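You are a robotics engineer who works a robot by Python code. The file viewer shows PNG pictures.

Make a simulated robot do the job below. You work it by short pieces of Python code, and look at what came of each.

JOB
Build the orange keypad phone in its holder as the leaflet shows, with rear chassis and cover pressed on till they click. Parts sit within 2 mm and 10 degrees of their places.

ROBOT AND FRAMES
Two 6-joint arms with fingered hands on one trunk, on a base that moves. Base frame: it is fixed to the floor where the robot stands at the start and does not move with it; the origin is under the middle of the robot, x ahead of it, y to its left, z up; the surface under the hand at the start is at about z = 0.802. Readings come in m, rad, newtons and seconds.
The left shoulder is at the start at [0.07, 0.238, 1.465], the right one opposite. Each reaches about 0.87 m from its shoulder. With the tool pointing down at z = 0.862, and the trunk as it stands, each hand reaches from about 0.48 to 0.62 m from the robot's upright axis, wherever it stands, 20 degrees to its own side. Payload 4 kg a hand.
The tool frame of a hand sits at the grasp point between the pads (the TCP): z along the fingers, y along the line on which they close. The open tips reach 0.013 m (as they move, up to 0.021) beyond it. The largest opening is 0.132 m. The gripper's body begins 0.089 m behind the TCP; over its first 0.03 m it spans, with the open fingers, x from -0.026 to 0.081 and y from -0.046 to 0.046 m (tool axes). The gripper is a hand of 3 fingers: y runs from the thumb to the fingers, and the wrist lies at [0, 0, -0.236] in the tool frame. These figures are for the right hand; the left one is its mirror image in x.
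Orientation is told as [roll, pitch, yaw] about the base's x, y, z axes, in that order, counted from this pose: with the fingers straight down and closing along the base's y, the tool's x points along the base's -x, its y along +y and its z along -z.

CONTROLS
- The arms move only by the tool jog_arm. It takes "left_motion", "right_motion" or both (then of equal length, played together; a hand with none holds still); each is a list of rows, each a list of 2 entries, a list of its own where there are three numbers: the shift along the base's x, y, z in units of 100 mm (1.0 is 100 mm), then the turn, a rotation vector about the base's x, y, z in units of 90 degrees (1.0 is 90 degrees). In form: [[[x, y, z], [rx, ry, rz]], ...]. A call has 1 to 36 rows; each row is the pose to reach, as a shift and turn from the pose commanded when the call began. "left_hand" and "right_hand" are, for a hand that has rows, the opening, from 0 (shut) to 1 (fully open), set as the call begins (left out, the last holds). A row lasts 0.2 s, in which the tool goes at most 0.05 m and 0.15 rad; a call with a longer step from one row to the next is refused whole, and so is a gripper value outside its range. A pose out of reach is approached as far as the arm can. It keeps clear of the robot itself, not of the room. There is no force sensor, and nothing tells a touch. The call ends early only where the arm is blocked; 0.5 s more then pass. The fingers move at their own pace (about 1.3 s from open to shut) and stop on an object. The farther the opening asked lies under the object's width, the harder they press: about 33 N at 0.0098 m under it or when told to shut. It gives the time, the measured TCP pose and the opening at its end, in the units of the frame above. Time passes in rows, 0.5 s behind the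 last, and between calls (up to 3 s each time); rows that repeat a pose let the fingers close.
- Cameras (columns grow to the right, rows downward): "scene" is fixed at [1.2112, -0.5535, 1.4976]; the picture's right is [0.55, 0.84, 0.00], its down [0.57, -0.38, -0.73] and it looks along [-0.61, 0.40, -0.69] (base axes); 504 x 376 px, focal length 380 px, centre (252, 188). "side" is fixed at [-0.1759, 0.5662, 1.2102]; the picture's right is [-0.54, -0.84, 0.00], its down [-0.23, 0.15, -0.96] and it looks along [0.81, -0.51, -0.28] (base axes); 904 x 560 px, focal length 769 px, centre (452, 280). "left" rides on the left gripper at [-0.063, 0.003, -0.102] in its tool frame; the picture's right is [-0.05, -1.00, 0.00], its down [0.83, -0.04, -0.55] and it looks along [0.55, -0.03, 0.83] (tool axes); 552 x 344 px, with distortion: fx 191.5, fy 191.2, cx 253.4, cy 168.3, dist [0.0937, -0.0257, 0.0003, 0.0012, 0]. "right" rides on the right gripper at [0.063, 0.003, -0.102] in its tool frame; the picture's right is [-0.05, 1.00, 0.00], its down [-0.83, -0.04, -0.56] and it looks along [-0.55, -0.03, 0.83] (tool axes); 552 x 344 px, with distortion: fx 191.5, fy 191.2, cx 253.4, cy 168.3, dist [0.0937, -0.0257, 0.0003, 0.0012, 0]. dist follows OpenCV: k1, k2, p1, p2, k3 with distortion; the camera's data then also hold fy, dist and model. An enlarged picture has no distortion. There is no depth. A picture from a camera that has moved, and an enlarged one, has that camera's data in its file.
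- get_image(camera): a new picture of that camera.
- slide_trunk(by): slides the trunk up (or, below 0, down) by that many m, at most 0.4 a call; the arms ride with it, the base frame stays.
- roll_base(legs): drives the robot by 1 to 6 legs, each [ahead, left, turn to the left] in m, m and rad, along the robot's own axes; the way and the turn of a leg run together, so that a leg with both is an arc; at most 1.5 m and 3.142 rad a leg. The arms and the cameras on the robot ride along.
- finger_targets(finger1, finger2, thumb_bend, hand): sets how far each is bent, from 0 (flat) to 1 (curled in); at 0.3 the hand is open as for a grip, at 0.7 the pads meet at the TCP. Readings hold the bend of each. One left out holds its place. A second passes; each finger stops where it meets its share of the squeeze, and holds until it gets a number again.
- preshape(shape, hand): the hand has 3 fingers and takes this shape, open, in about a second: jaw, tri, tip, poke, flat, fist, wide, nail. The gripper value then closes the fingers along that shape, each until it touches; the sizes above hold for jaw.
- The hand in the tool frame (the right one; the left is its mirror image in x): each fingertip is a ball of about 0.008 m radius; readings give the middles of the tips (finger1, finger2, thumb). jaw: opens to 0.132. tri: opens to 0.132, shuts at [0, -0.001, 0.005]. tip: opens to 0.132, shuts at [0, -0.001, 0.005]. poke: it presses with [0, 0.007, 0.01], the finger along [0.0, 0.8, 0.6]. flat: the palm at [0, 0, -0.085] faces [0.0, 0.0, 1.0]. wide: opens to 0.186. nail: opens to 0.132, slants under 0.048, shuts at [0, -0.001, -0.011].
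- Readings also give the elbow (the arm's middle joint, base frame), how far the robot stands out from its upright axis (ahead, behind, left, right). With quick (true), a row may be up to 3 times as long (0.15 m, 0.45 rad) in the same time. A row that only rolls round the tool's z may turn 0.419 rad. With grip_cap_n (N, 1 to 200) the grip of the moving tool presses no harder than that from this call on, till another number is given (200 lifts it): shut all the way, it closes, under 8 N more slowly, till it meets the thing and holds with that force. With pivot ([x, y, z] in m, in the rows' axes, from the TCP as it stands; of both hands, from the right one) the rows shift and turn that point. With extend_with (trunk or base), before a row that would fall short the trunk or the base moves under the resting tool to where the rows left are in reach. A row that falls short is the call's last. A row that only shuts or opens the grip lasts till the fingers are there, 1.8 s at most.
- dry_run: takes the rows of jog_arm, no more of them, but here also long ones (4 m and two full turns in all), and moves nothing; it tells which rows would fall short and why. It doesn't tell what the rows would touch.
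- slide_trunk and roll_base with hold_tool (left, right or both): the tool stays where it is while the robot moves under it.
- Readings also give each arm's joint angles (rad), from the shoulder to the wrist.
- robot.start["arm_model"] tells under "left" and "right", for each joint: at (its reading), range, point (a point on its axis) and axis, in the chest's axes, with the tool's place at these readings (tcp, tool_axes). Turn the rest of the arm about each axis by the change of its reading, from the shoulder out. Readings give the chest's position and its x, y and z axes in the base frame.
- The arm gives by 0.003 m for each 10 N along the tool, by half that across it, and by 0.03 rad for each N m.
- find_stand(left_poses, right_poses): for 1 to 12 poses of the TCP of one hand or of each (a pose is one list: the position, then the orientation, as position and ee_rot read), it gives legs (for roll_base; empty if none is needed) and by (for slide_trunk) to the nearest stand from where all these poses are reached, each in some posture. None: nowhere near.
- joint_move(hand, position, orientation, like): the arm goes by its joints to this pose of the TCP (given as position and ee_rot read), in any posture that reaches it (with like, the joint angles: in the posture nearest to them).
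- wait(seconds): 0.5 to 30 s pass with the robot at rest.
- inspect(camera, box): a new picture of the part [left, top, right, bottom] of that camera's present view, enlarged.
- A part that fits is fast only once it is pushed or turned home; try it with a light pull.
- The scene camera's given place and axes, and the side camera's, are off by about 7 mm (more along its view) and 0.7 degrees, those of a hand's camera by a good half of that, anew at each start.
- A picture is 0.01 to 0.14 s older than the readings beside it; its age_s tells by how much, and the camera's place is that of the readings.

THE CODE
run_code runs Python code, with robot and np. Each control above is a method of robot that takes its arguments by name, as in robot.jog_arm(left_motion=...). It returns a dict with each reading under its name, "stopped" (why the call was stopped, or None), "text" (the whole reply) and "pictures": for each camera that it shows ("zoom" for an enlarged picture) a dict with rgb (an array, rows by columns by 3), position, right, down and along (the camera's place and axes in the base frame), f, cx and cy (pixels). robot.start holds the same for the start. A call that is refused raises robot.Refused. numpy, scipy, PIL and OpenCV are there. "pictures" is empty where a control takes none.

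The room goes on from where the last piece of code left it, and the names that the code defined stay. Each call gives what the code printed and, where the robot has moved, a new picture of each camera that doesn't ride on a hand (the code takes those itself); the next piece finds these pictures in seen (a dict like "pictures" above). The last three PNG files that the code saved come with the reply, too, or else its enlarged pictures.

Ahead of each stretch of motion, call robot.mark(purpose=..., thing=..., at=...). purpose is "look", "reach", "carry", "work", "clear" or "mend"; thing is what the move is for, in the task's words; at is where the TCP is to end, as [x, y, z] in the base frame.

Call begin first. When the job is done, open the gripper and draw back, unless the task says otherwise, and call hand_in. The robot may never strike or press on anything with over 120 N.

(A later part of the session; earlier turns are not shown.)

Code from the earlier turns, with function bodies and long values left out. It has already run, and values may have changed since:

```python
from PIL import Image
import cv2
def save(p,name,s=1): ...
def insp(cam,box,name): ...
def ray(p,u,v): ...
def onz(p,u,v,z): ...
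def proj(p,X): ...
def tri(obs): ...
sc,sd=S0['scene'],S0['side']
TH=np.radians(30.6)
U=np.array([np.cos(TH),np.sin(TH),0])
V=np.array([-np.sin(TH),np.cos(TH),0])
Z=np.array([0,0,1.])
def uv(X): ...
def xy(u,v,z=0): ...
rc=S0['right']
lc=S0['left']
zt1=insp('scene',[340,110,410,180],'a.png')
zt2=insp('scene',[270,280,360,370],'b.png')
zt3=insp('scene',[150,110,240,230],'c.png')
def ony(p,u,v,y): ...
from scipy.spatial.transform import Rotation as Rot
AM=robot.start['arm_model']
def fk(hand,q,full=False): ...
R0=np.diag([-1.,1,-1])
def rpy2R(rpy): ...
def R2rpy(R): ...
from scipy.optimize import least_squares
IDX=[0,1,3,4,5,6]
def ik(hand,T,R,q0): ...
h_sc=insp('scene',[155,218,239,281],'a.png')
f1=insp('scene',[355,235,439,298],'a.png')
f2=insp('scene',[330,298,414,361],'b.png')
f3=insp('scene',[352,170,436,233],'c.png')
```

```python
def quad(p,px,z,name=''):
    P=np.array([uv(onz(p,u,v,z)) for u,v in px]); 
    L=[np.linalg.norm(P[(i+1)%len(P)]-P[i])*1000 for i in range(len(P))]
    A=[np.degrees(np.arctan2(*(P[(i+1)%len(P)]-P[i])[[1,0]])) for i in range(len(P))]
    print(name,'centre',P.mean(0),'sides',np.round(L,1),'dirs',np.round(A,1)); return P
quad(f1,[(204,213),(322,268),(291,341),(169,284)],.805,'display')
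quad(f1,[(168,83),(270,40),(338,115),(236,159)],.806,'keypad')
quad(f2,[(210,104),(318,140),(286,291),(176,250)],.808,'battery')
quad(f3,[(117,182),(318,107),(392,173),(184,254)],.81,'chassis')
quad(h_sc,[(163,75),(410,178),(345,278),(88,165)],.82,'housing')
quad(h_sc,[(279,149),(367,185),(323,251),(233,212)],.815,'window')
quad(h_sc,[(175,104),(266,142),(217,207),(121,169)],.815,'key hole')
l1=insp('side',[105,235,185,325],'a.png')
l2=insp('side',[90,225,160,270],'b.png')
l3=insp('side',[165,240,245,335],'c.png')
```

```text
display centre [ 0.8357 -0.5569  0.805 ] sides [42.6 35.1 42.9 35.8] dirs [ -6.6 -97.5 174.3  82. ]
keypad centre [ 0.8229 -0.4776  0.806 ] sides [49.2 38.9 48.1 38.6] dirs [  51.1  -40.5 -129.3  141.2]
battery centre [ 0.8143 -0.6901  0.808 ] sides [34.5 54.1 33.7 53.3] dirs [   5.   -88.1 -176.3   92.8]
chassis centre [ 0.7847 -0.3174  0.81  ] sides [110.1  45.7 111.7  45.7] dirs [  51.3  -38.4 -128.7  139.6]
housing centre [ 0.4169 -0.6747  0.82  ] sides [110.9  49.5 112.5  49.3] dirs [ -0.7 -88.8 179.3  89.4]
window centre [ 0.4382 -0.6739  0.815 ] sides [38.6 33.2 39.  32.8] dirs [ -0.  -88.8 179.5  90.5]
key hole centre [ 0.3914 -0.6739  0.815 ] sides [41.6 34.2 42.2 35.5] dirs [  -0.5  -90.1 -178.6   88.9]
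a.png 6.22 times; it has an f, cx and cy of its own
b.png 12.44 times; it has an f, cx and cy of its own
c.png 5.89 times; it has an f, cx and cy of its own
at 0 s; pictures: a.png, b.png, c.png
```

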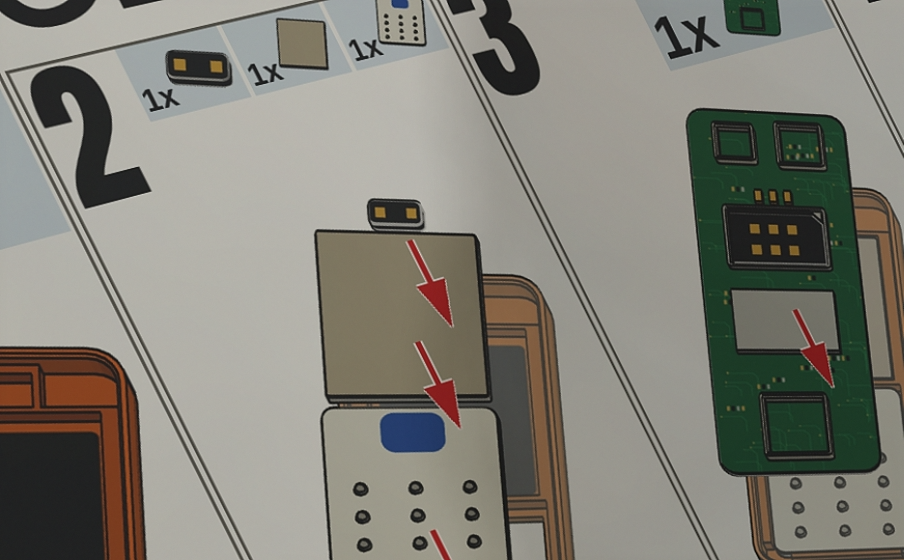

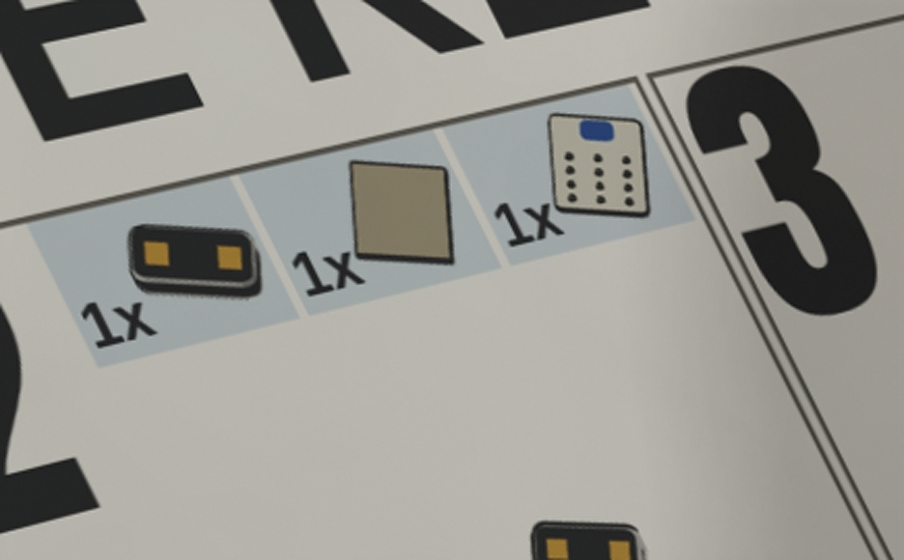

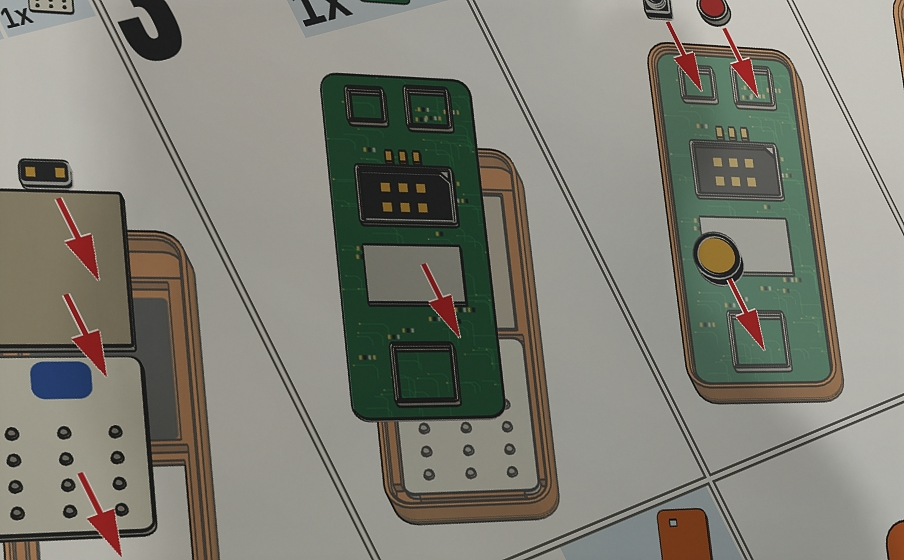

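```python
st=robot.start
def dry(hand,target,yaw=0,cur=None):
    p=np.array(st[hand+'_position']) if cur is None else cur
    d=(np.array(target)-p)*10
    return robot.dry_run(**{hand+'_motion':[[list(map(float,d)),[0,0,yaw/90]]]})
for t in [(0.3,0.2,0.82),(0.2,0.2,0.82),(0.2,0.1,0.82),(0.3,0.0,0.82),(0.4,-0.1,0.82),(0.1,0.3,0.82),(0.0,0.5,0.82),(0.2,0.6,0.82),(0.3,0.6,1.1)]:
    r=dry('left',t); print(t,r['text'])
print(r.keys())
```

```text
(0.3, 0.2, 0.82) every row is in reach
left fingertips at the last pose, as now bent (base frame): [[0.31, 0.275, 0.817], [0.286, 0.275, 0.817], [0.298, 0.126, 0.818]]
(0.2, 0.2, 0.82) every row is in reach
left fingertips at the last pose, as now bent (base frame): [[0.21, 0.275, 0.817], [0.186, 0.275, 0.817], [0.198, 0.126, 0.818]]
(0.2, 0.1, 0.82) left hand would fall short: row 1 (row 1: the arm would meet the robot's body; short by 0.34 m and 0.0 rad; no clear posture reaches the last pose from here; it does with the base 0.0 m ahead and -0.1 to the left; it does with the tool turned by [-0.524, 0.0, 0.0] rad about the base axes; with extend_with the robot looks for a place from which the rows are in reach)
left fingertips at the last pose, as now bent (base frame): [[0.21, 0.175, 0.817], [0.186, 0.175, 0.817], [0.198, 0.026, 0.818]]
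(0.3, 0.0, 0.82) left hand would fall short: row 1 (row 1: the arm would meet the robot's body; short by 0.341 m and 0.0 rad; no clear posture reaches the last pose from here; it does with the base 0.0 m ahead and -0.2 to the left; with extend_with the robot looks for a place from which the rows are in reach)
left fingertips at the last pose, as now bent (base frame): [[0.31, 0.075, 0.817], [0.286, 0.075, 0.817], [0.298, -0.074, 0.818]]
(0.4, -0.1, 0.82) left hand would fall short: row 1 (row 1: the arm would meet the robot's body; short by 0.361 m and 0.0 rad; no clear posture reaches the last pose from here; it does with the base 0.0 m ahead and -0.3 to the left; with extend_with the robot looks for a place from which the rows are in reach)
left fingertips at the last pose, as now bent (base frame): [[0.41, -0.025, 0.817], [0.386, -0.025, 0.817], [0.398, -0.174, 0.818]]
(0.1, 0.3, 0.82) every row is in reach
left fingertips at the last pose, as now bent (base frame): [[0.11, 0.375, 0.817], [0.086, 0.375, 0.817], [0.098, 0.226, 0.818]]
(0.0, 0.5, 0.82) left hand would fall short: row 1 (row 1: joint 1 at its end (1 is at the shoulder); short by 0.048 m and 0.0 rad; another posture of the arm reaches the last pose; with extend_with the robot looks for a place from which the rows are in reach)
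left fingertips at the last pose, as now bent (base frame): [[0.01, 0.575, 0.817], [-0.014, 0.575, 0.817], [-0.002, 0.426, 0.818]]
(0.2, 0.6, 0.82) every row is in reach
left fingertips at the last pose, as now bent (base frame): [[0.21, 0.675, 0.817], [0.186, 0.675, 0.817], [0.198, 0.526, 0.818]]
(0.3, 0.6, 1.1) left hand would fall short: row 1 (row 1: joint 5 at its end (1 is at the shoulder); short by 0.44 m and 0.0 rad; no clear posture reaches the last pose from here; it does with the base -0.1 m ahead and 0.0 to the left; it does with the tool turned by [-0.367, 0.367, 0.0] rad about the base axes; with extend_with the robot looks for a place from which the rows are in reach)
left fingertips at the last pose, as now bent (base frame): [[0.31, 0.675, 1.097], [0.286, 0.675, 1.097], [0.298, 0.526, 1.098]]
dict_keys(['stopped', 'text', 'left hand would fall short', 'left fingertips at the last pose, as now bent (base frame)', 'pictures'])
at 0 s; pictures: scene, side
```

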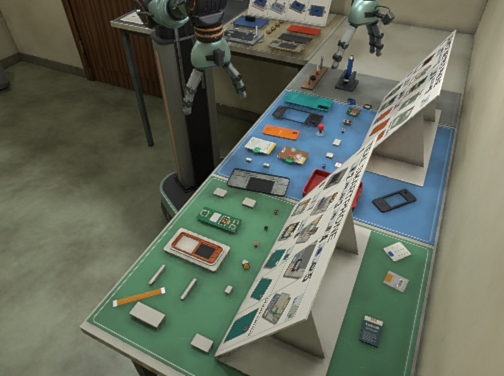

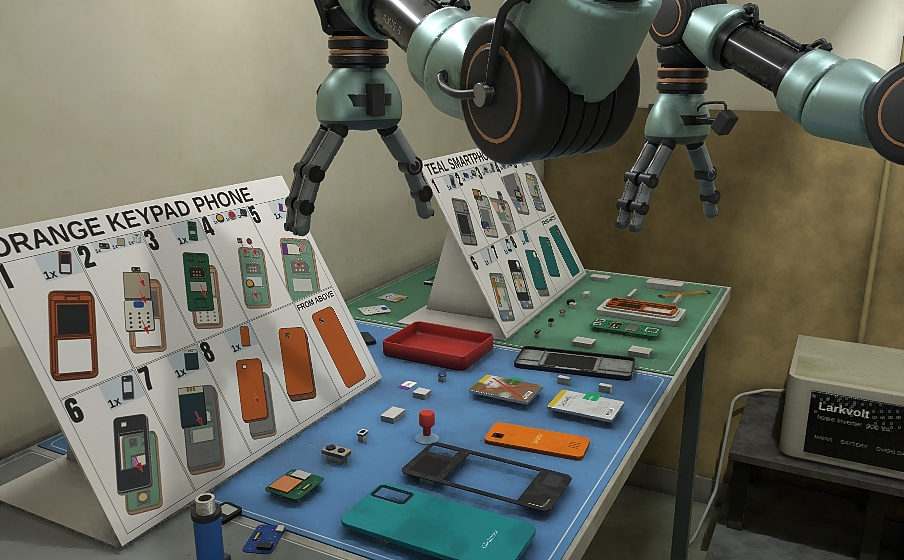

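```python
from PIL import ImageDraw
w1=insp('side',[590,0,904,240],'a.png')
def chest(r): return np.array(r['chest position']),np.array(r['chest axes']).T
cp,cR=chest(st)
T,Rt,P=fk('right',st['right_joint angles'],True)
Pw=[cp+cR@p for p in P]
im=Image.open('a.png');d=ImageDraw.Draw(im)
for p in Pw[3:]+[cp+cR@T]:
    u,v=proj(w1,p)[0]; d.ellipse([u-4,v-4,u+4,v+4],fill='red'); print(p,(u,v),'mm/px',1000*((p-w1['position'])@w1['along'])/w1['f'])
im.save('a.png')
w2=insp('scene',[130,0,260,120],'b.png')
```

```text
a.png 2.33 times; it has an f, cx and cy of its own
[ 0.1795 -0.1841  1.1673] (np.float64(1008.1300419802537), np.float64(252.26875681090388)) mm/px 0.3823949937261716
[ 0.2838 -0.1818  1.1807] (np.float64(752.0191548088696), np.float64(207.33580006328947)) mm/px 0.4268162811165849
[ 0.4803 -0.1876  1.2668] (np.float64(414.77507876103886), np.float64(18.491569143313768)) mm/px 0.5039565189002441
[ 0.4803 -0.1875  1.2118] (np.float64(405.22598294452183), np.float64(132.138716477323)) mm/px 0.5124913029036394
[ 0.4804 -0.1874  1.0304] (np.float64(376.15465498254315), np.float64(481.6345576556374)) mm/px 0.5404809023984615
b.png 3.13 times; it has an f, cx and cy of its own
at 0 s; pictures: a.png, b.png
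```

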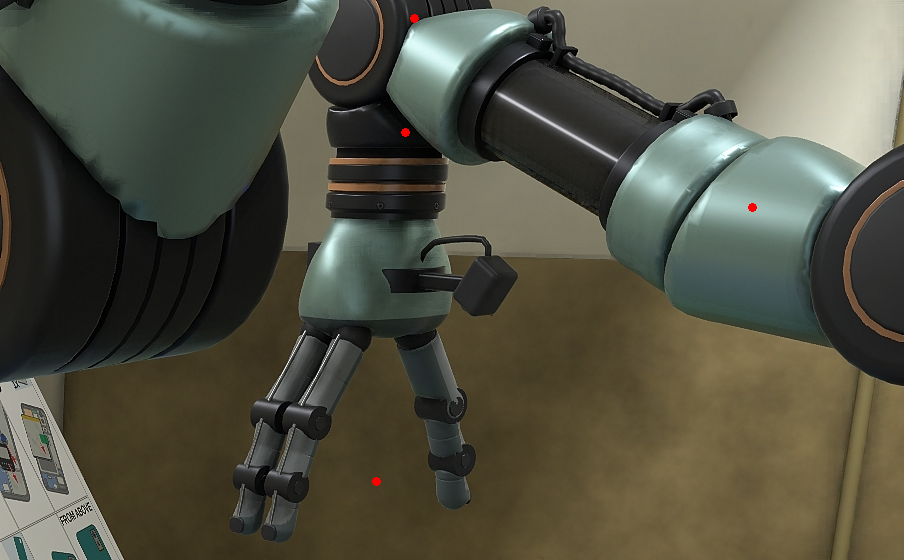

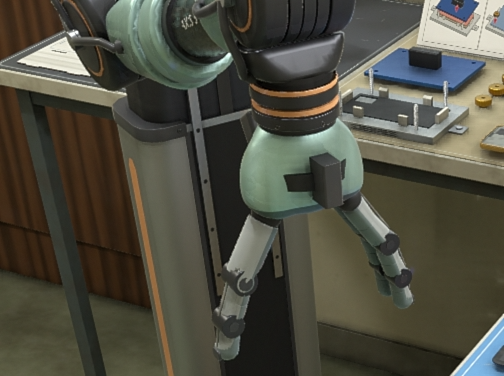

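```python
def Rz(a): return Rot.from_euler('z',a).as_matrix()
def stand_chest(uc,vc,psi,zc):
    h=TH+np.radians(psi); R=Rz(h); return xy(uc,vc,zc)+R@np.array([0.006,0,0]),R
def seg_dist(a,b,c,d,n=60):
    A=a+np.linspace(0,1,n)[:,None]*(b-a); e=d-c; t=np.clip((A-c)@e/(e@e),0,1)
    return np.linalg.norm(A-(c+t[:,None]*e),axis=1).min()
TL,TR=xy(.713,-.438,1.064),xy(.724,-.86,1.064); BL,BR=xy(.562,-.436,.802),xy(.573,-.86,.802)
OT,OT2=xy(.80,-.217,1.064),xy(.79,.2,1.064); OB=xy(.645,-.217,.802)
def clear(hand,q,cp,cR):
    T,Rt,P=fk(hand,q,True); P=[cp+cR@p for p in P]; T=cp+cR@T; Rt=cR@Rt
    out=[]
    for a,b,r in [(P[4],P[5],.04),(P[3],P[4],.048),(P[1],P[3],.055),(P[5],T-Rt[:,2]*.09,.046)]:
        out.append(min(seg_dist(a,b,c,d) for c,d in [(TL,TR),(TL,BL),(OT,OT2),(OT,OB)])-r)
    return min(out),out
def umax(psi,margin=.03):
    c=np.array([[-.06,.09],[-.06,-.09],[-.2,.09],[-.2,-.09]]); a=np.radians(psi)
    return .312-margin-(c[:,0]*np.cos(a)-c[:,1]*np.sin(a)).max()
qr=np.array(st['right_joint angles'])
far={'display':(.835,-.557),'keypad':(.823,-.478),'battery':(.814,-.69)}
for psi in (0,15,30,45,60):
  for vc in (-.25,-.35,-.45,-.55):
    for zc in (1.49,1.465):
        uc=umax(psi); cp,cR=stand_chest(uc,vc,psi,zc); s=''
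        for k,(u,v) in far.items():
            T=cR.T@(xy(u,v,.80)-cp); q,e=ik('right',T,R0,[.6,-.1,0,.6,0,-1.1,-1.6])
            s+=f' {k}: b({T[0]:.2f},{T[1]:.2f}) e{e*1000:.0f} el{q[3]:.2f} c{clear("right",q,cp,cR)[0]*1000:.0f}'
        print(psi,round(uc,3),vc,zc,s)
```

```text
0 0.342 -0.25 1.49  display: b(0.49,-0.31) e0 el0.63 c-7 keypad: b(0.47,-0.23) e0 el0.78 c-18 battery: b(0.47,-0.44) e0 el0.28 c0
0 0.342 -0.25 1.465  display: b(0.49,-0.31) e0 el0.84 c-22 keypad: b(0.47,-0.23) e0 el0.95 c-31 battery: b(0.47,-0.44) e0 el0.67 c-21
0 0.342 -0.35 1.49  display: b(0.49,-0.21) e0 el0.67 c-9 keypad: b(0.47,-0.13) e0 el0.66 c-12 battery: b(0.47,-0.34) e0 el0.75 c-22
0 0.342 -0.35 1.465  display: b(0.49,-0.21) e0 el0.87 c-24 keypad: b(0.47,-0.13) e0 el0.86 c-26 battery: b(0.47,-0.34) e0 el0.93 c-33
0 0.342 -0.45 1.49  display: b(0.49,-0.11) e0 el0.46 c3 keypad: b(0.47,-0.03) e6 el0.19 c11 battery: b(0.47,-0.24) e0 el0.84 c-26
0 0.342 -0.45 1.465  display: b(0.49,-0.11) e0 el0.73 c-17 keypad: b(0.47,-0.03) e0 el0.54 c-10 battery: b(0.47,-0.24) e0 el1.00 c-37
0 0.342 -0.55 1.49  display: b(0.49,-0.01) e17 el0.19 c12 keypad: b(0.47,0.07) e44 el0.14 c5 battery: b(0.47,-0.14) e0 el0.76 c-22
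0 0.342 -0.55 1.465  display: b(0.49,-0.01) e4 el0.19 c13 keypad: b(0.47,0.07) e40 el0.11 c8 battery: b(0.47,-0.14) e0 el0.93 c-34
15 0.317 -0.25 1.49  display: b(0.42,-0.43) e0 el0.85 c-11 keypad: b(0.42,-0.35) e0 el0.98 c-22 battery: b(0.36,-0.55) e0 el0.58 c-7
15 0.317 -0.25 1.465  display: b(0.42,-0.43) e0 el1.01 c-23 keypad: b(0.42,-0.35) e0 el1.12 c-33 battery: b(0.36,-0.55) e0 el0.80 c-18
15 0.317 -0.35 1.49  display: b(0.44,-0.33) e0 el0.92 c-17 keypad: b(0.45,-0.25) e0 el0.93 c-22 battery: b(0.39,-0.46) e0 el0.91 c-21
15 0.317 -0.35 1.465  display: b(0.44,-0.33) e0 el1.07 c-29 keypad: b(0.45,-0.25) e0 el1.08 c-34 battery: b(0.39,-0.46) e0 el1.06 c-30
15 0.317 -0.45 1.49  display: b(0.47,-0.24) e0 el0.83 c-14 keypad: b(0.48,-0.16) e0 el0.71 c-12 battery: b(0.41,-0.36) e0 el1.02 c-28
15 0.317 -0.45 1.465  display: b(0.47,-0.24) e0 el1.00 c-28 keypad: b(0.48,-0.16) e0 el0.90 c-26 battery: b(0.41,-0.36) e0 el1.16 c-37
15 0.317 -0.55 1.49  display: b(0.49,-0.14) e0 el0.51 c3 keypad: b(0.50,-0.06) e11 el0.19 c13 battery: b(0.44,-0.26) e0 el0.99 c-29
15 0.317 -0.55 1.465  display: b(0.49,-0.14) e0 el0.76 c-16 keypad: b(0.50,-0.06) e0 el0.36 c3 battery: b(0.44,-0.26) e0 el1.13 c-38
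30 0.289 -0.25 1.49  display: b(0.31,-0.54) e0 el0.90 c0 keypad: b(0.34,-0.46) e0 el1.07 c-13 battery: b(0.23,-0.64) e0 el0.51 c3
30 0.289 -0.25 1.465  display: b(0.31,-0.54) e0 el1.05 c-6 keypad: b(0.34,-0.46) e0 el1.20 c-20 battery: b(0.23,-0.64) e0 el0.76 c-4
30 0.289 -0.35 1.49  display: b(0.36,-0.45) e0 el1.02 c-10 keypad: b(0.39,-0.38) e0 el1.08 c-20 battery: b(0.28,-0.56) e0 el0.94 c-9
30 0.289 -0.35 1.465  display: b(0.36,-0.45) e0 el1.16 c-19 keypad: b(0.39,-0.38) e0 el1.21 c-30 battery: b(0.28,-0.56) e0 el1.08 c-13
30 0.289 -0.45 1.49  display: b(0.41,-0.37) e0 el1.01 c-16 keypad: b(0.44,-0.29) e0 el0.96 c-19 battery: b(0.33,-0.47) e0 el1.10 c-19
30 0.289 -0.45 1.465  display: b(0.41,-0.37) e0 el1.15 c-27 keypad: b(0.44,-0.29) e0 el1.10 c-31 battery: b(0.33,-0.47) e0 el1.23 c-25
30 0.289 -0.55 1.49  display: b(0.46,-0.28) e0 el0.84 c-11 keypad: b(0.49,-0.20) e0 el0.62 c-4 battery: b(0.38,-0.38) e0 el1.12 c-26
30 0.289 -0.55 1.465  display: b(0.46,-0.28) e0 el1.00 c-25 keypad: b(0.49,-0.20) e0 el0.83 c-20 battery: b(0.38,-0.38) e0 el1.25 c-34
45 0.261 -0.25 1.49  display: b(0.18,-0.62) e0 el0.82 c21 keypad: b(0.23,-0.56) e0 el1.05 c9 battery: b(0.07,-0.70) e8 el0.19 c14
45 0.261 -0.25 1.465  display: b(0.18,-0.62) e0 el0.99 c20 keypad: b(0.23,-0.56) e0 el1.19 c7 battery: b(0.07,-0.70) e0 el0.47 c11
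45 0.261 -0.35 1.49  display: b(0.25,-0.55) e0 el1.03 c11 keypad: b(0.30,-0.49) e0 el1.13 c-3 battery: b(0.14,-0.63) e0 el0.83 c8
45 0.261 -0.35 1.465  display: b(0.25,-0.55) e0 el1.16 c9 keypad: b(0.30,-0.49) e0 el1.26 c-8 battery: b(0.14,-0.63) e0 el0.99 c9
45 0.261 -0.45 1.49  display: b(0.32,-0.48) e0 el1.08 c-1 keypad: b(0.37,-0.42) e0 el1.08 c-12 battery: b(0.22,-0.56) e0 el1.07 c1
45 0.261 -0.45 1.465  display: b(0.32,-0.48) e0 el1.21 c-7 keypad: b(0.37,-0.42) e0 el1.21 c-21 battery: b(0.22,-0.56) e0 el1.21 c1
45 0.261 -0.55 1.49  display: b(0.40,-0.41) e0 el1.00 c-8 keypad: b(0.44,-0.35) e0 el0.89 c-11 battery: b(0.29,-0.49) e0 el1.16 c-9
45 0.261 -0.55 1.465  display: b(0.40,-0.41) e0 el1.14 c-18 keypad: b(0.44,-0.35) e0 el1.04 c-23 battery: b(0.29,-0.49) e0 el1.29 c-13
60 0.234 -0.25 1.49  display: b(0.03,-0.67) e0 el0.50 c34 keypad: b(0.09,-0.62) e0 el0.92 c29 battery: b(-0.10,-0.72) e41 el0.42 c12
60 0.234 -0.25 1.465  display: b(0.03,-0.67) e0 el0.76 c36 keypad: b(0.09,-0.62) e0 el1.07 c32 battery: b(-0.10,-0.72) e30 el0.49 c15
60 0.234 -0.35 1.49  display: b(0.12,-0.62) e0 el0.90 c33 keypad: b(0.18,-0.57) e0 el1.08 c23 battery: b(-0.01,-0.67) e0 el0.45 c18
60 0.234 -0.35 1.465  display: b(0.12,-0.62) e0 el1.06 c37 keypad: b(0.18,-0.57) e0 el1.21 c25 battery: b(-0.01,-0.67) e0 el0.73 c20
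60 0.234 -0.45 1.49  display: b(0.20,-0.57) e0 el1.04 c26 keypad: b(0.26,-0.52) e0 el1.11 c12 battery: b(0.08,-0.62) e0 el0.93 c19
60 0.234 -0.45 1.465  display: b(0.20,-0.57) e0 el1.18 c28 keypad: b(0.26,-0.52) e0 el1.24 c10 battery: b(0.08,-0.62) e0 el1.08 c23
60 0.234 -0.55 1.49  display: b(0.29,-0.52) e0 el1.04 c14 keypad: b(0.35,-0.47) e0 el1.01 c1 battery: b(0.16,-0.57) e0 el1.11 c15
60 0.234 -0.55 1.465  display: b(0.29,-0.52) e0 el1.18 c11 keypad: b(0.35,-0.47) e0 el1.15 c-6 battery: b(0.16,-0.57) e0 el1.24 c17
at 0 s; pictures: none, as the robot has not moved
```

```python
ql=np.array(st['left_joint angles'])
far2=dict(far,chassis=(.785,-.317),gap=(.70,-.33),holder=(.417,-.675))
for psi in (-70,-80,-90,-100):
  for vc in (-.2,-.3,-.4,-.5,-.6):
    for zc in (1.49,):
        uc=umax(psi); cp,cR=stand_chest(uc,vc,psi,zc); s=''
        for k,(u,v) in far2.items():
            T=cR.T@(xy(u,v,.80 if k!='gap' else .87)-cp); q,e=ik('left',T,R0,[0,.6,0,.9,0,-1.1,1.6])
            s+=f' {k[:4]}:({T[0]:.2f},{T[1]:.2f}) e{e*1000:.0f} p{q[0]:.2f} el{q[3]:.2f} c{clear("left",q,cp,cR)[0]*1000:.0f}|'
        print(psi,round(uc,3),vc,s)
```

```text
-70 0.218 -0.2  disp:(0.54,0.46) e42 p0.68 el0.19 c18| keyp:(0.46,0.47) e7 p0.61 el0.19 c23| batt:(0.66,0.39) e96 p0.76 el0.19 c-17| chas:(0.30,0.49) e0 p-0.16 el1.12 c29| gap:(0.28,0.41) e0 p-0.40 el1.66 c62| hold:(0.51,0.02) e23 p0.65 el0.19 c234|
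-70 0.218 -0.3  disp:(0.45,0.49) e5 p0.59 el0.19 c28| keyp:(0.37,0.51) e0 p0.14 el0.80 c21| batt:(0.56,0.43) e47 p0.70 el0.19 c0| chas:(0.20,0.53) e0 p-0.44 el1.22 c35| gap:(0.19,0.44) e0 p-0.73 el1.76 c62| hold:(0.41,0.06) e0 p0.19 el0.89 c247|
-70 0.218 -0.4  disp:(0.35,0.53) e0 p0.11 el0.79 c18| keyp:(0.27,0.54) e0 p-0.17 el1.01 c25| batt:(0.47,0.46) e7 p0.62 el0.19 c12| chas:(0.11,0.56) e0 p-0.66 el1.19 c46| gap:(0.09,0.48) e0 p-1.05 el1.75 c62| hold:(0.32,0.09) e0 p-0.17 el1.31 c247|
-70 0.218 -0.5  disp:(0.26,0.56) e0 p-0.19 el0.98 c27| keyp:(0.18,0.58) e0 p-0.43 el1.07 c31| batt:(0.38,0.50) e0 p0.15 el0.82 c2| chas:(0.02,0.60) e0 p-0.80 el1.05 c54| gap:(-0.00,0.51) e20 p-1.15 el1.58 c48| hold:(0.23,0.13) e0 p-0.46 el1.56 c247|
-70 0.218 -0.6  disp:(0.16,0.59) e0 p-0.44 el1.01 c37| keyp:(0.09,0.61) e0 p-0.61 el0.99 c36| batt:(0.28,0.53) e0 p-0.16 el1.04 c9| chas:(-0.08,0.63) e0 p-0.77 el0.71 c54| gap:(-0.09,0.55) e35 p-1.15 el1.23 c63| hold:(0.13,0.16) e0 p-0.71 el1.70 c247|
-80 0.204 -0.2  disp:(0.46,0.56) e31 p0.58 el0.19 c19| keyp:(0.38,0.56) e0 p0.43 el0.29 c23| batt:(0.58,0.52) e80 p0.69 el0.19 c-13| chas:(0.21,0.55) e0 p-0.38 el1.12 c31| gap:(0.21,0.47) e0 p-0.66 el1.68 c62| hold:(0.50,0.13) e0 p0.59 el0.34 c247|
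-80 0.204 -0.3  disp:(0.36,0.58) e0 p0.38 el0.33 c27| keyp:(0.28,0.58) e0 p-0.07 el0.83 c28| batt:(0.48,0.53) e35 p0.61 el0.19 c2| chas:(0.11,0.57) e0 p-0.64 el1.16 c41| gap:(0.11,0.48) e0 p-1.00 el1.73 c62| hold:(0.40,0.14) e0 p0.07 el1.11 c247|
-80 0.204 -0.4  disp:(0.26,0.59) e0 p-0.10 el0.80 c31| keyp:(0.18,0.60) e0 p-0.39 el0.98 c35| batt:(0.39,0.55) e0 p0.43 el0.31 c11| chas:(0.01,0.59) e0 p-0.82 el1.09 c53| gap:(0.01,0.50) e16 p-1.15 el1.63 c49| hold:(0.30,0.16) e0 p-0.25 el1.44 c247|
-80 0.204 -0.5  disp:(0.16,0.61) e0 p-0.40 el0.92 c41| keyp:(0.08,0.61) e0 p-0.62 el0.97 c40| batt:(0.29,0.57) e0 p-0.06 el0.85 c13| chas:(-0.09,0.60) e0 p-0.87 el0.86 c54| gap:(-0.09,0.52) e41 p-1.15 el1.33 c49| hold:(0.20,0.18) e0 p-0.53 el1.64 c247|
-80 0.204 -0.6  disp:(0.06,0.63) e0 p-0.61 el0.89 c46| keyp:(-0.02,0.63) e0 p-0.73 el0.82 c39| batt:(0.19,0.59) e0 p-0.38 el1.01 c23| chas:(-0.18,0.62) e5 p-0.62 el0.19 c53| gap:(-0.19,0.54) e37 p-1.15 el0.95 c55| hold:(0.10,0.20) e0 p-0.78 el1.73 c247|
-90 0.192 -0.2  disp:(0.35,0.64) e26 p0.42 el0.19 c19| keyp:(0.27,0.63) e0 p0.17 el0.40 c24| batt:(0.48,0.62) e68 p0.59 el0.19 c-10| chas:(0.11,0.59) e0 p-0.60 el1.06 c38| gap:(0.12,0.51) e0 p-0.96 el1.66 c62| hold:(0.47,0.22) e0 p0.32 el0.82 c240|
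-90 0.192 -0.3  disp:(0.25,0.64) e0 p0.15 el0.36 c29| keyp:(0.17,0.63) e0 p-0.30 el0.79 c34| batt:(0.38,0.62) e28 p0.48 el0.19 c3| chas:(0.01,0.59) e0 p-0.81 el1.06 c50| gap:(0.02,0.51) e12 p-1.15 el1.63 c53| hold:(0.37,0.22) e0 p-0.05 el1.28 c231|
-90 0.192 -0.4  disp:(0.15,0.64) e0 p-0.31 el0.74 c40| keyp:(0.07,0.63) e0 p-0.58 el0.88 c41| batt:(0.28,0.62) e0 p0.17 el0.44 c13| chas:(-0.09,0.59) e0 p-0.91 el0.91 c54| gap:(-0.08,0.51) e41 p-1.15 el1.40 c39| hold:(0.27,0.22) e0 p-0.35 el1.54 c236|
-90 0.192 -0.5  disp:(0.05,0.64) e0 p-0.58 el0.80 c46| keyp:(-0.03,0.63) e0 p-0.74 el0.81 c41| batt:(0.18,0.62) e0 p-0.29 el0.82 c23| chas:(-0.19,0.59) e0 p-0.82 el0.50 c54| gap:(-0.18,0.51) e47 p-1.15 el1.02 c58| hold:(0.17,0.22) e0 p-0.62 el1.69 c247|
-90 0.192 -0.6  disp:(-0.05,0.64) e0 p-0.70 el0.68 c45| keyp:(-0.13,0.63) e0 p-0.72 el0.49 c34| batt:(0.08,0.62) e0 p-0.58 el0.93 c30| chas:(-0.29,0.59) e30 p-0.75 el0.19 c35| gap:(-0.28,0.51) e26 p-1.15 el0.73 c55| hold:(0.07,0.22) e0 p-0.86 el1.75 c247|
-100 0.159 -0.2  disp:(0.23,0.73) e38 p0.19 el0.19 c10| keyp:(0.15,0.70) e13 p0.05 el0.19 c14| batt:(0.36,0.73) e73 p0.41 el0.19 c-20| chas:(0.00,0.64) e0 p-0.69 el0.80 c52| gap:(0.03,0.56) e7 p-1.15 el1.50 c57| hold:(0.42,0.34) e0 p0.13 el1.03 c227|
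-100 0.159 -0.3  disp:(0.13,0.71) e16 p0.00 el0.19 c19| keyp:(0.05,0.69) e0 p-0.23 el0.29 c23| batt:(0.26,0.71) e37 p0.26 el0.19 c-5| chas:(-0.10,0.62) e0 p-0.81 el0.72 c54| gap:(-0.07,0.54) e34 p-1.15 el1.32 c44| hold:(0.32,0.32) e0 p-0.20 el1.39 c212|
-100 0.159 -0.4  disp:(0.03,0.69) e4 p-0.21 el0.19 c25| keyp:(-0.04,0.67) e0 p-0.51 el0.39 c27| batt:(0.17,0.70) e11 p0.08 el0.19 c5| chas:(-0.20,0.60) e0 p-0.64 el0.19 c54| gap:(-0.17,0.52) e44 p-1.15 el1.02 c65| hold:(0.22,0.30) e0 p-0.48 el1.61 c214|
-100 0.159 -0.5  disp:(-0.07,0.68) e5 p-0.41 el0.19 c26| keyp:(-0.14,0.65) e8 p-0.55 el0.19 c19| batt:(0.07,0.68) e0 p-0.32 el0.45 c17| chas:(-0.29,0.59) e29 p-0.76 el0.19 c44| gap:(-0.27,0.50) e30 p-1.15 el0.75 c56| hold:(0.12,0.28) e0 p-0.74 el1.72 c229|
-100 0.159 -0.6  disp:(-0.17,0.66) e17 p-0.58 el0.19 c20| keyp:(-0.24,0.63) e29 p-0.69 el0.19 c9| batt:(-0.03,0.66) e0 p-0.58 el0.54 c21| chas:(-0.39,0.57) e67 p-0.85 el0.19 c14| gap:(-0.37,0.49) e0 p-1.13 el0.53 c62| hold:(0.02,0.27) e0 p-0.96 el1.73 c247|
at 0 s; pictures: none, as the robot has not moved
```

```python
c1=insp('left',[230,170,400,340],'a.png')
c2=insp('left',[130,0,400,220],'b.png')
c3=insp('right',[230,0,400,110],'c.png')
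```

```text
a.png 2.15 times; it has an f, cx and cy of its own
b.png 1.64 times; it has an f, cx and cy of its own
c.png 3.32 times; it has an f, cx and cy of its own
at 0 s; pictures: a.png, b.png, c.png
```

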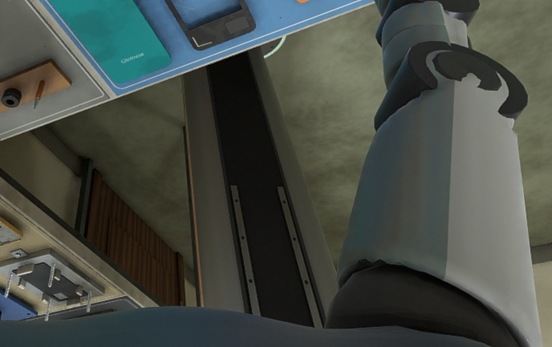

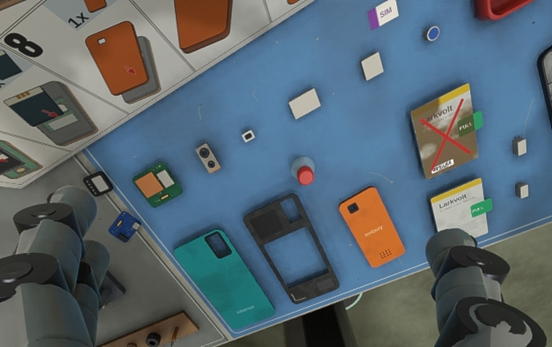

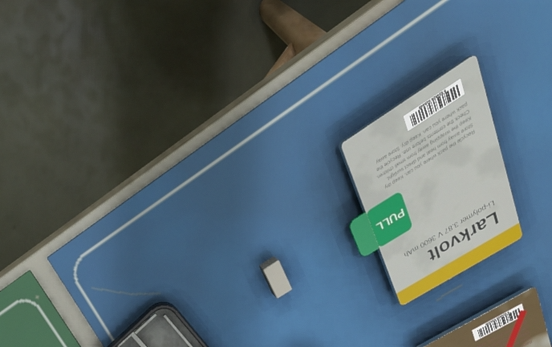

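```python
for px in [(268,8),(300,40),(270,75),(325,30)]:
    print(px,[uv(onz(c3,*px,z)) for z in (0,0.2,0.45)])
print('edge R',[uv(onz(c3,*px,.80)) for px in [(0,271),(200,128),(372,0)]])
print('edge L',[uv(onz(c1,*px,.80)) for px in [(0,142),(200,72),(375,10)]])
for (u,v) in [(187,135),(203,300),(250,55),(340,265),(230,186),(282,186),(252,312),(318,325)]:
    o,d=ray(c1,u,v); n=np.array([-d[1],d[0]]);n/=np.linalg.norm(n); print((u,v),'offset',n@o[:2],n,'at x=-.06',o+d*(-.06-o[0])/d[0])
print('base rim',[onz(c1,*px,z) for px in [(283,38),(266,56)] for z in (0.2,0.25)])
u1=insp('side',[540,420,720,560],'a.png')
u2=insp('right',[290,0,350,40],'b.png')
```

```text
(268, 8) [array([ 0.3147, -0.0979,  0.    ]), array([ 0.3067, -0.1466,  0.2   ]), array([ 0.2966, -0.2075,  0.45  ])]
(300, 40) [array([ 0.3719, -0.075 ,  0.    ]), array([ 0.3537, -0.1278,  0.2   ]), array([ 0.3311, -0.1938,  0.45  ])]
(270, 75) [array([ 0.3855, -0.1269,  0.    ]), array([ 0.365 , -0.1705,  0.2   ]), array([ 0.3393, -0.225 ,  0.45  ])]
(325, 30) [array([ 0.3808, -0.0415,  0.    ]), array([ 0.3611, -0.1002,  0.2   ]), array([ 0.3364, -0.1736,  0.45  ])]
edge R [array([ 0.3021, -0.4439,  0.8   ]), array([ 0.3037, -0.3347,  0.8   ]), array([ 0.3033, -0.2572,  0.8   ])]
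edge L [array([0.3049, 0.2785, 0.8   ]), array([ 0.2982, -0.0193,  0.8   ]), array([ 0.2946, -0.2233,  0.8   ])]
(187, 135) offset -0.11364889140086291 [ 0.158  -0.9874] at x=-.06 [-0.06    0.1055  0.6387]
(203, 300) offset -0.11216594686374955 [ 0.1603 -0.9871] at x=-.06 [-0.06    0.1039  0.9165]
(250, 55) offset 0.040702653820508014 [ 0.3869 -0.9221] at x=-.06 [-0.06   -0.0693  0.3955]
(340, 265) offset 0.07423763352864413 [ 0.4341 -0.9008] at x=-.06 [-0.06   -0.1113  0.8672]
(230, 186) offset -0.05127845736644242 [ 0.2528 -0.9675] at x=-.06 [-0.06    0.0373  0.7435]
(282, 186) offset 0.02981625684106379 [ 0.3714 -0.9285] at x=-.06 [-0.06   -0.0561  0.7407]
(252, 312) offset -0.0509590173693072 [ 0.2532 -0.9674] at x=-.06 [-0.06    0.037   0.9296]
(318, 325) offset 0.02574129312981661 [ 0.3655 -0.9308] at x=-.06 [-0.06   -0.0512  0.943 ]
base rim [array([-0.1597, -0.2283,  0.2   ]), array([-0.1194, -0.2053,  0.25  ]), array([-0.2339, -0.1921,  0.2   ]), array([-0.1898, -0.171 ,  0.25  ])]
a.png 4.00 times; it has an f, cx and cy of its own
b.png 9.25 times; it has an f, cx and cy of its own
at 0 s; pictures: a.png, b.png
```

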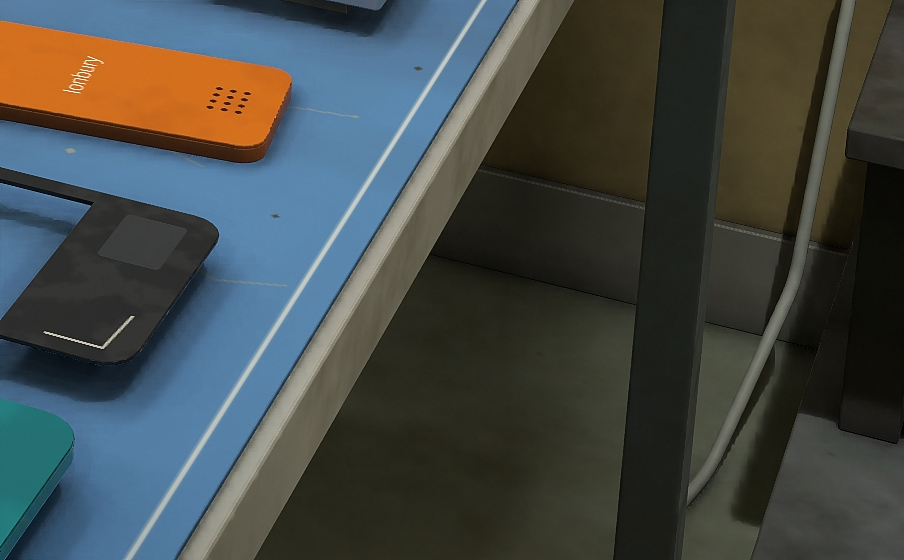

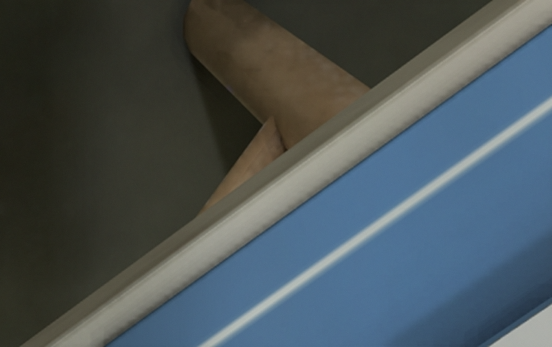

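```python
def ortho(p,u0,u1,v0,v1,z,res):
    # picture: up = +u, left = +v
    us=np.arange(u1,u0,-res); vs=np.arange(v1,v0,-res)
    UU,VV=np.meshgrid(us,vs,indexing='ij')
    X=UU[...,None]*U+VV[...,None]*V+z*Z
    Xf=X.reshape(-1,3); px=proj(p,Xf); rel=Xf-p['position']; dep=rel@p['along']
    bad=(dep<=0.01)|(np.linalg.norm(rel,axis=1)>2.2*dep); px[bad]=-10
    px=px.reshape(UU.shape+(2,)).astype(np.float32)
    return cv2.remap(p['rgb'].astype('uint8'),px[...,0]-0.5,px[...,1]-0.5,cv2.INTER_CUBIC)
ims=[]
for p in (lc,rc,sc):
    im=ortho(p,-.8,.7,-1.5,.5,0,.004).copy()
    for u in np.arange(-.5,.7,.5): cv2.line(im,(0,int((.7-u)/.004)),(500,int((.7-u)/.004)),(255,255,0),1)
    for v in np.arange(-1,.5,.5): cv2.line(im,(int((.5-v)/.004),0),(int((.5-v)/.004),400),(255,255,0),1)
    ims.append(im)
Image.fromarray(np.vstack([np.hstack(ims[:2]),np.hstack([ims[2],ims[2]*0])])).save('a.png')
c4=insp('left',[420,90,552,344],'b.png')
```

```text
b.png 1.44 times; it has an f, cx and cy of its own
at 0 s; pictures: a.png, b.png
```

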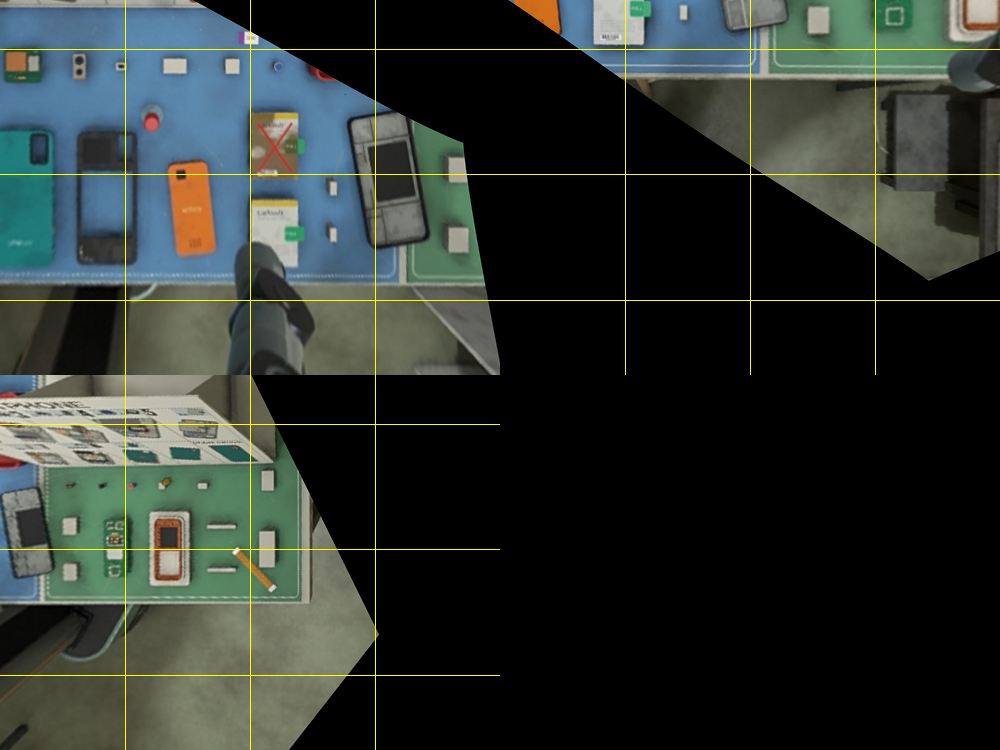

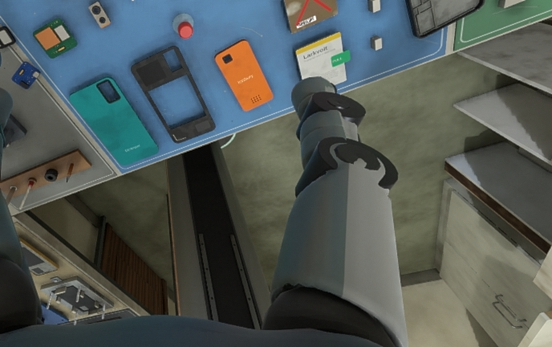

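```python
print('lc',uv(lc['position']),'rc',uv(rc['position']))
for k,px in {'cab floor':(440,277),'cab top':(445,160),'shelf2':(454,105),'shelf1':(462,50)}.items():
    print(k,[uv(onz(c4,*px,z)) for z in (0,.15,.35,.6,.75)])
c5=insp('right',[0,0,150,120],'a.png')
c6=insp('left',[470,100,552,220],'b.png')
print([uv(onz(c5,*px,0)) for px in [(0,0),(276,0),(551,0)]])
```

```text
lc [ 0.6367 -0.1288  1.1598] rc [ 0.2694 -0.3731  1.1294]
cab floor [array([-2.8036, -1.2041,  0.    ]), array([-2.3587, -1.0651,  0.15  ]), array([-1.7654, -0.8796,  0.35  ]), array([-1.0238, -0.6478,  0.6   ]), array([-0.5789, -0.5087,  0.75  ])]
cab top [array([-1.1944, -1.1413,  0.    ]), array([-0.9576, -1.0103,  0.15  ]), array([-0.6418, -0.8357,  0.35  ]), array([-0.2471, -0.6175,  0.6   ]), array([-0.0103, -0.4865,  0.75  ])]
shelf2 [array([-0.7682, -1.1537,  0.    ]), array([-0.5865, -1.0211,  0.15  ]), array([-0.3442, -0.8444,  0.35  ]), array([-0.0414, -0.6235,  0.6   ]), array([ 0.1403, -0.4909,  0.75  ])]
shelf1 [array([-0.44  , -1.1593,  0.    ]), array([-0.3007, -1.026 ,  0.15  ]), array([-0.1151, -0.8483,  0.35  ]), array([ 0.117 , -0.6262,  0.6   ]), array([ 0.2563, -0.4929,  0.75  ])]
a.png 3.05 times; it has an f, cx and cy of its own
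b.png 3.11 times; it has an f, cx and cy of its own
[array([-0.4788, -1.2871,  0.    ]), array([-0.2497, -0.9423,  0.    ]), array([-0.0216, -0.599 ,  0.    ])]
at 0 s; pictures: a.png, b.png
```

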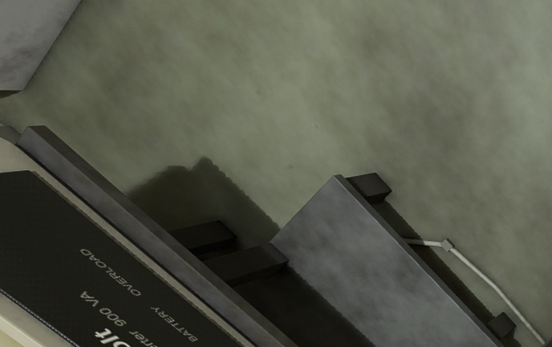

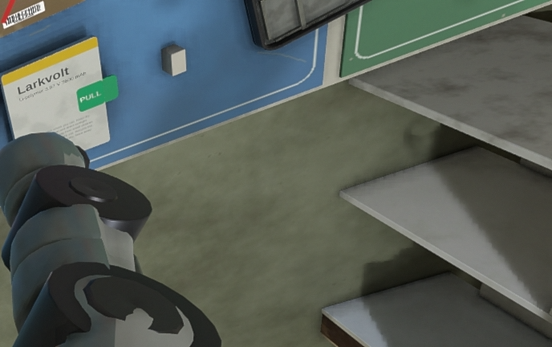

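```python
LOG=[]
def leg_to(r,uc,vc,psi):
    x,y,h=r['robot x, y, heading']; tgt=xy(uc,vc); th=TH+np.radians(psi)-h
    d=Rz(-h)[:2,:2]@(tgt[:2]-[x,y])
    Vm=np.eye(2) if abs(th)<1e-4 else np.array([[np.sin(th),-(1-np.cos(th))],[1-np.cos(th),np.sin(th)]])/th
    a,l=np.linalg.solve(Vm,d); return [float(a),float(l),float(th)]
def show(r):
    global cur
    cur=r; LOG.append(r)
    x,y,h=r['robot x, y, heading']
    print('t',r['time'],'stopped',r['stopped'],'| base uv',uv([x,y,0])[:2],'psi %.2f'%np.degrees(h-TH),'chest',uv(r['chest position']))
    print(' L uv',uv(r['left_position']),'rpy',np.degrees(r['left_ee_rot'])-[0,0,np.degrees(TH)],'w',r['left_width'],'q',r['left_joint angles'])
    print(' tips',r['left_fingertips'],r['left_bend'],r['left_shape'])
# keep sharp views of the parts from the fixed cameras before anything is covered
K0={}
for k,(cam,box) in {'cover_sd':('side',[470,400,620,493]),'sim_sd':('side',[360,350,460,412]),'cover_sc':('scene',[240,100,324,163]),'sim_sc':('scene',[297,132,381,195]),'board_sc':('scene',[185,185,269,248])}.items():
    K0[k]=robot.inspect(camera=cam,box=box)['pictures']['zoom']
leg=leg_to(st,-0.05,-0.42,-88); print(leg)
robot.mark(purpose='reach',thing='earpiece',at=list(map(float,xy(.481,-.513,.82))))
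r=robot.roll_base(legs=[leg]); show(r); print(r['text'])
L1=robot.get_image(camera='left')['pictures']['left']; save(L1,'a.png',2)
```

```text
[0.3531301484859793, -0.26971394857361874, -0.997818990644745]
t 4.0 stopped stopped in leg 1: the robot was blocked (the scanner: something stands in the base's way); the commanded pose is now the measured one | base uv [ 0.0232 -0.0596] psi -38.68 chest [ 0.0225 -0.0635  1.4635]
 L uv [ 0.5798 -0.2409  1.0572] rpy [  0.       0.1719 -38.736 ] w 0.1321 q [0.483, -0.073, 0.0, 1.504, -0.07, -1.986, 1.576]
 tips [[-0.0123, 0.0736, 0.0041], [0.012, 0.0744, 0.0045], [-0.0004, -0.0758, 0.0041]] [0.3, 0.3, 0.3] jaw
time: 4.0
left_position: [0.6217, 0.0878, 1.0572]
left_ee_rot: [0.0, 0.003, -0.142]
left_width: 0.1321
left_shape: jaw
left_bend: [0.3, 0.3, 0.3]
left_fingertips: [[-0.0123, 0.0736, 0.0041], [0.012, 0.0744, 0.0045], [-0.0004, -0.0758, 0.0041]]
left_joint angles: [0.483, -0.073, 0.0, 1.504, -0.07, -1.986, 1.576]
left_elbow: [0.3197, 0.1364, 1.1969]
right_position: [0.4979, -0.2977, 1.0286]
right_ee_rot: [0.002, 0.003, -0.144]
right_width: 0.1321
right_shape: jaw
right_bend: [0.3, 0.3, 0.3]
right_fingertips: [[0.0115, 0.0735, 0.0044], [-0.012, 0.0743, 0.0057], [-0.0001, -0.0756, 0.0037]]
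right_joint angles: [0.255, -0.168, 0.0, 1.731, -0.178, -1.983, -1.6]
right_elbow: [0.1982, -0.2503, 1.1683]
trunk travel left (down, up): [-0.91, 0.03]
robot x, y, heading: [0.0503, -0.0395, -0.141]
stands out: [0.636, 0.251, 0.297, 0.301]
chest position: [0.0517, -0.0432, 1.4635]
chest axes: [[0.9896, -0.1436, -0.0027], [0.1436, 0.9896, -0.0001], [0.0026, -0.0003, 1.0]]
stopped in leg 1: the robot was blocked (the scanner: something stands in the base's way); the commanded pose is now the measured one
at 4 s; pictures: scene, side, a.png
```

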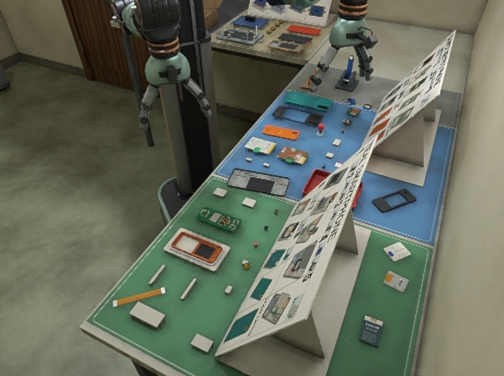

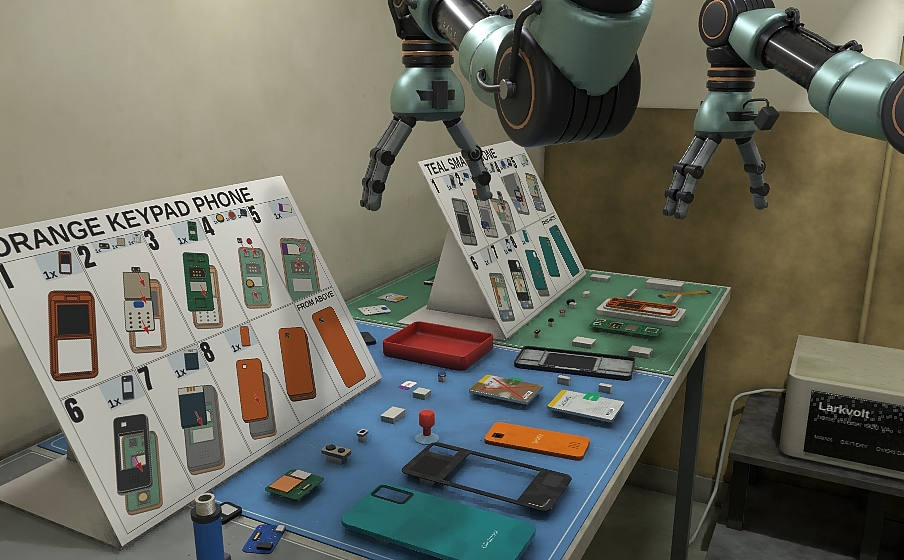

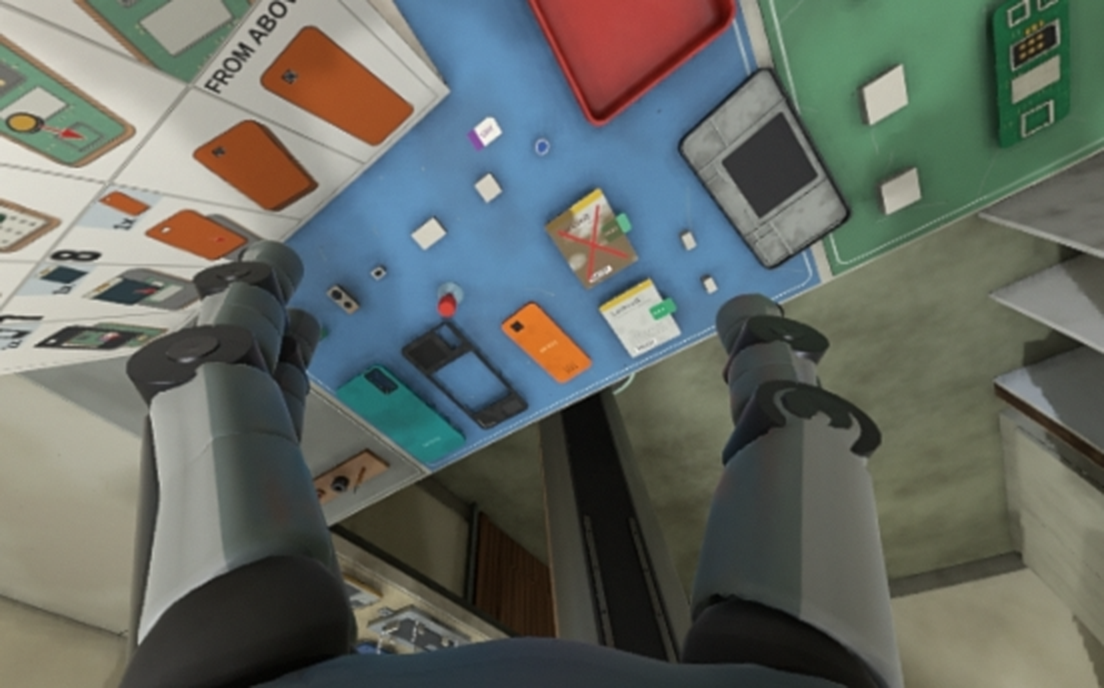

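```python
R1=robot.get_image(camera='right')['pictures']['right']; save(R1,'a.png',2); print(uv(R1['position']))
c7=insp('right',[260,0,460,125],'b.png')
```

```text
[ 0.2309 -0.4677  1.1309]
b.png 2.90 times; it has an f, cx and cy of its own
at 4 s; pictures: a.png, b.png
```

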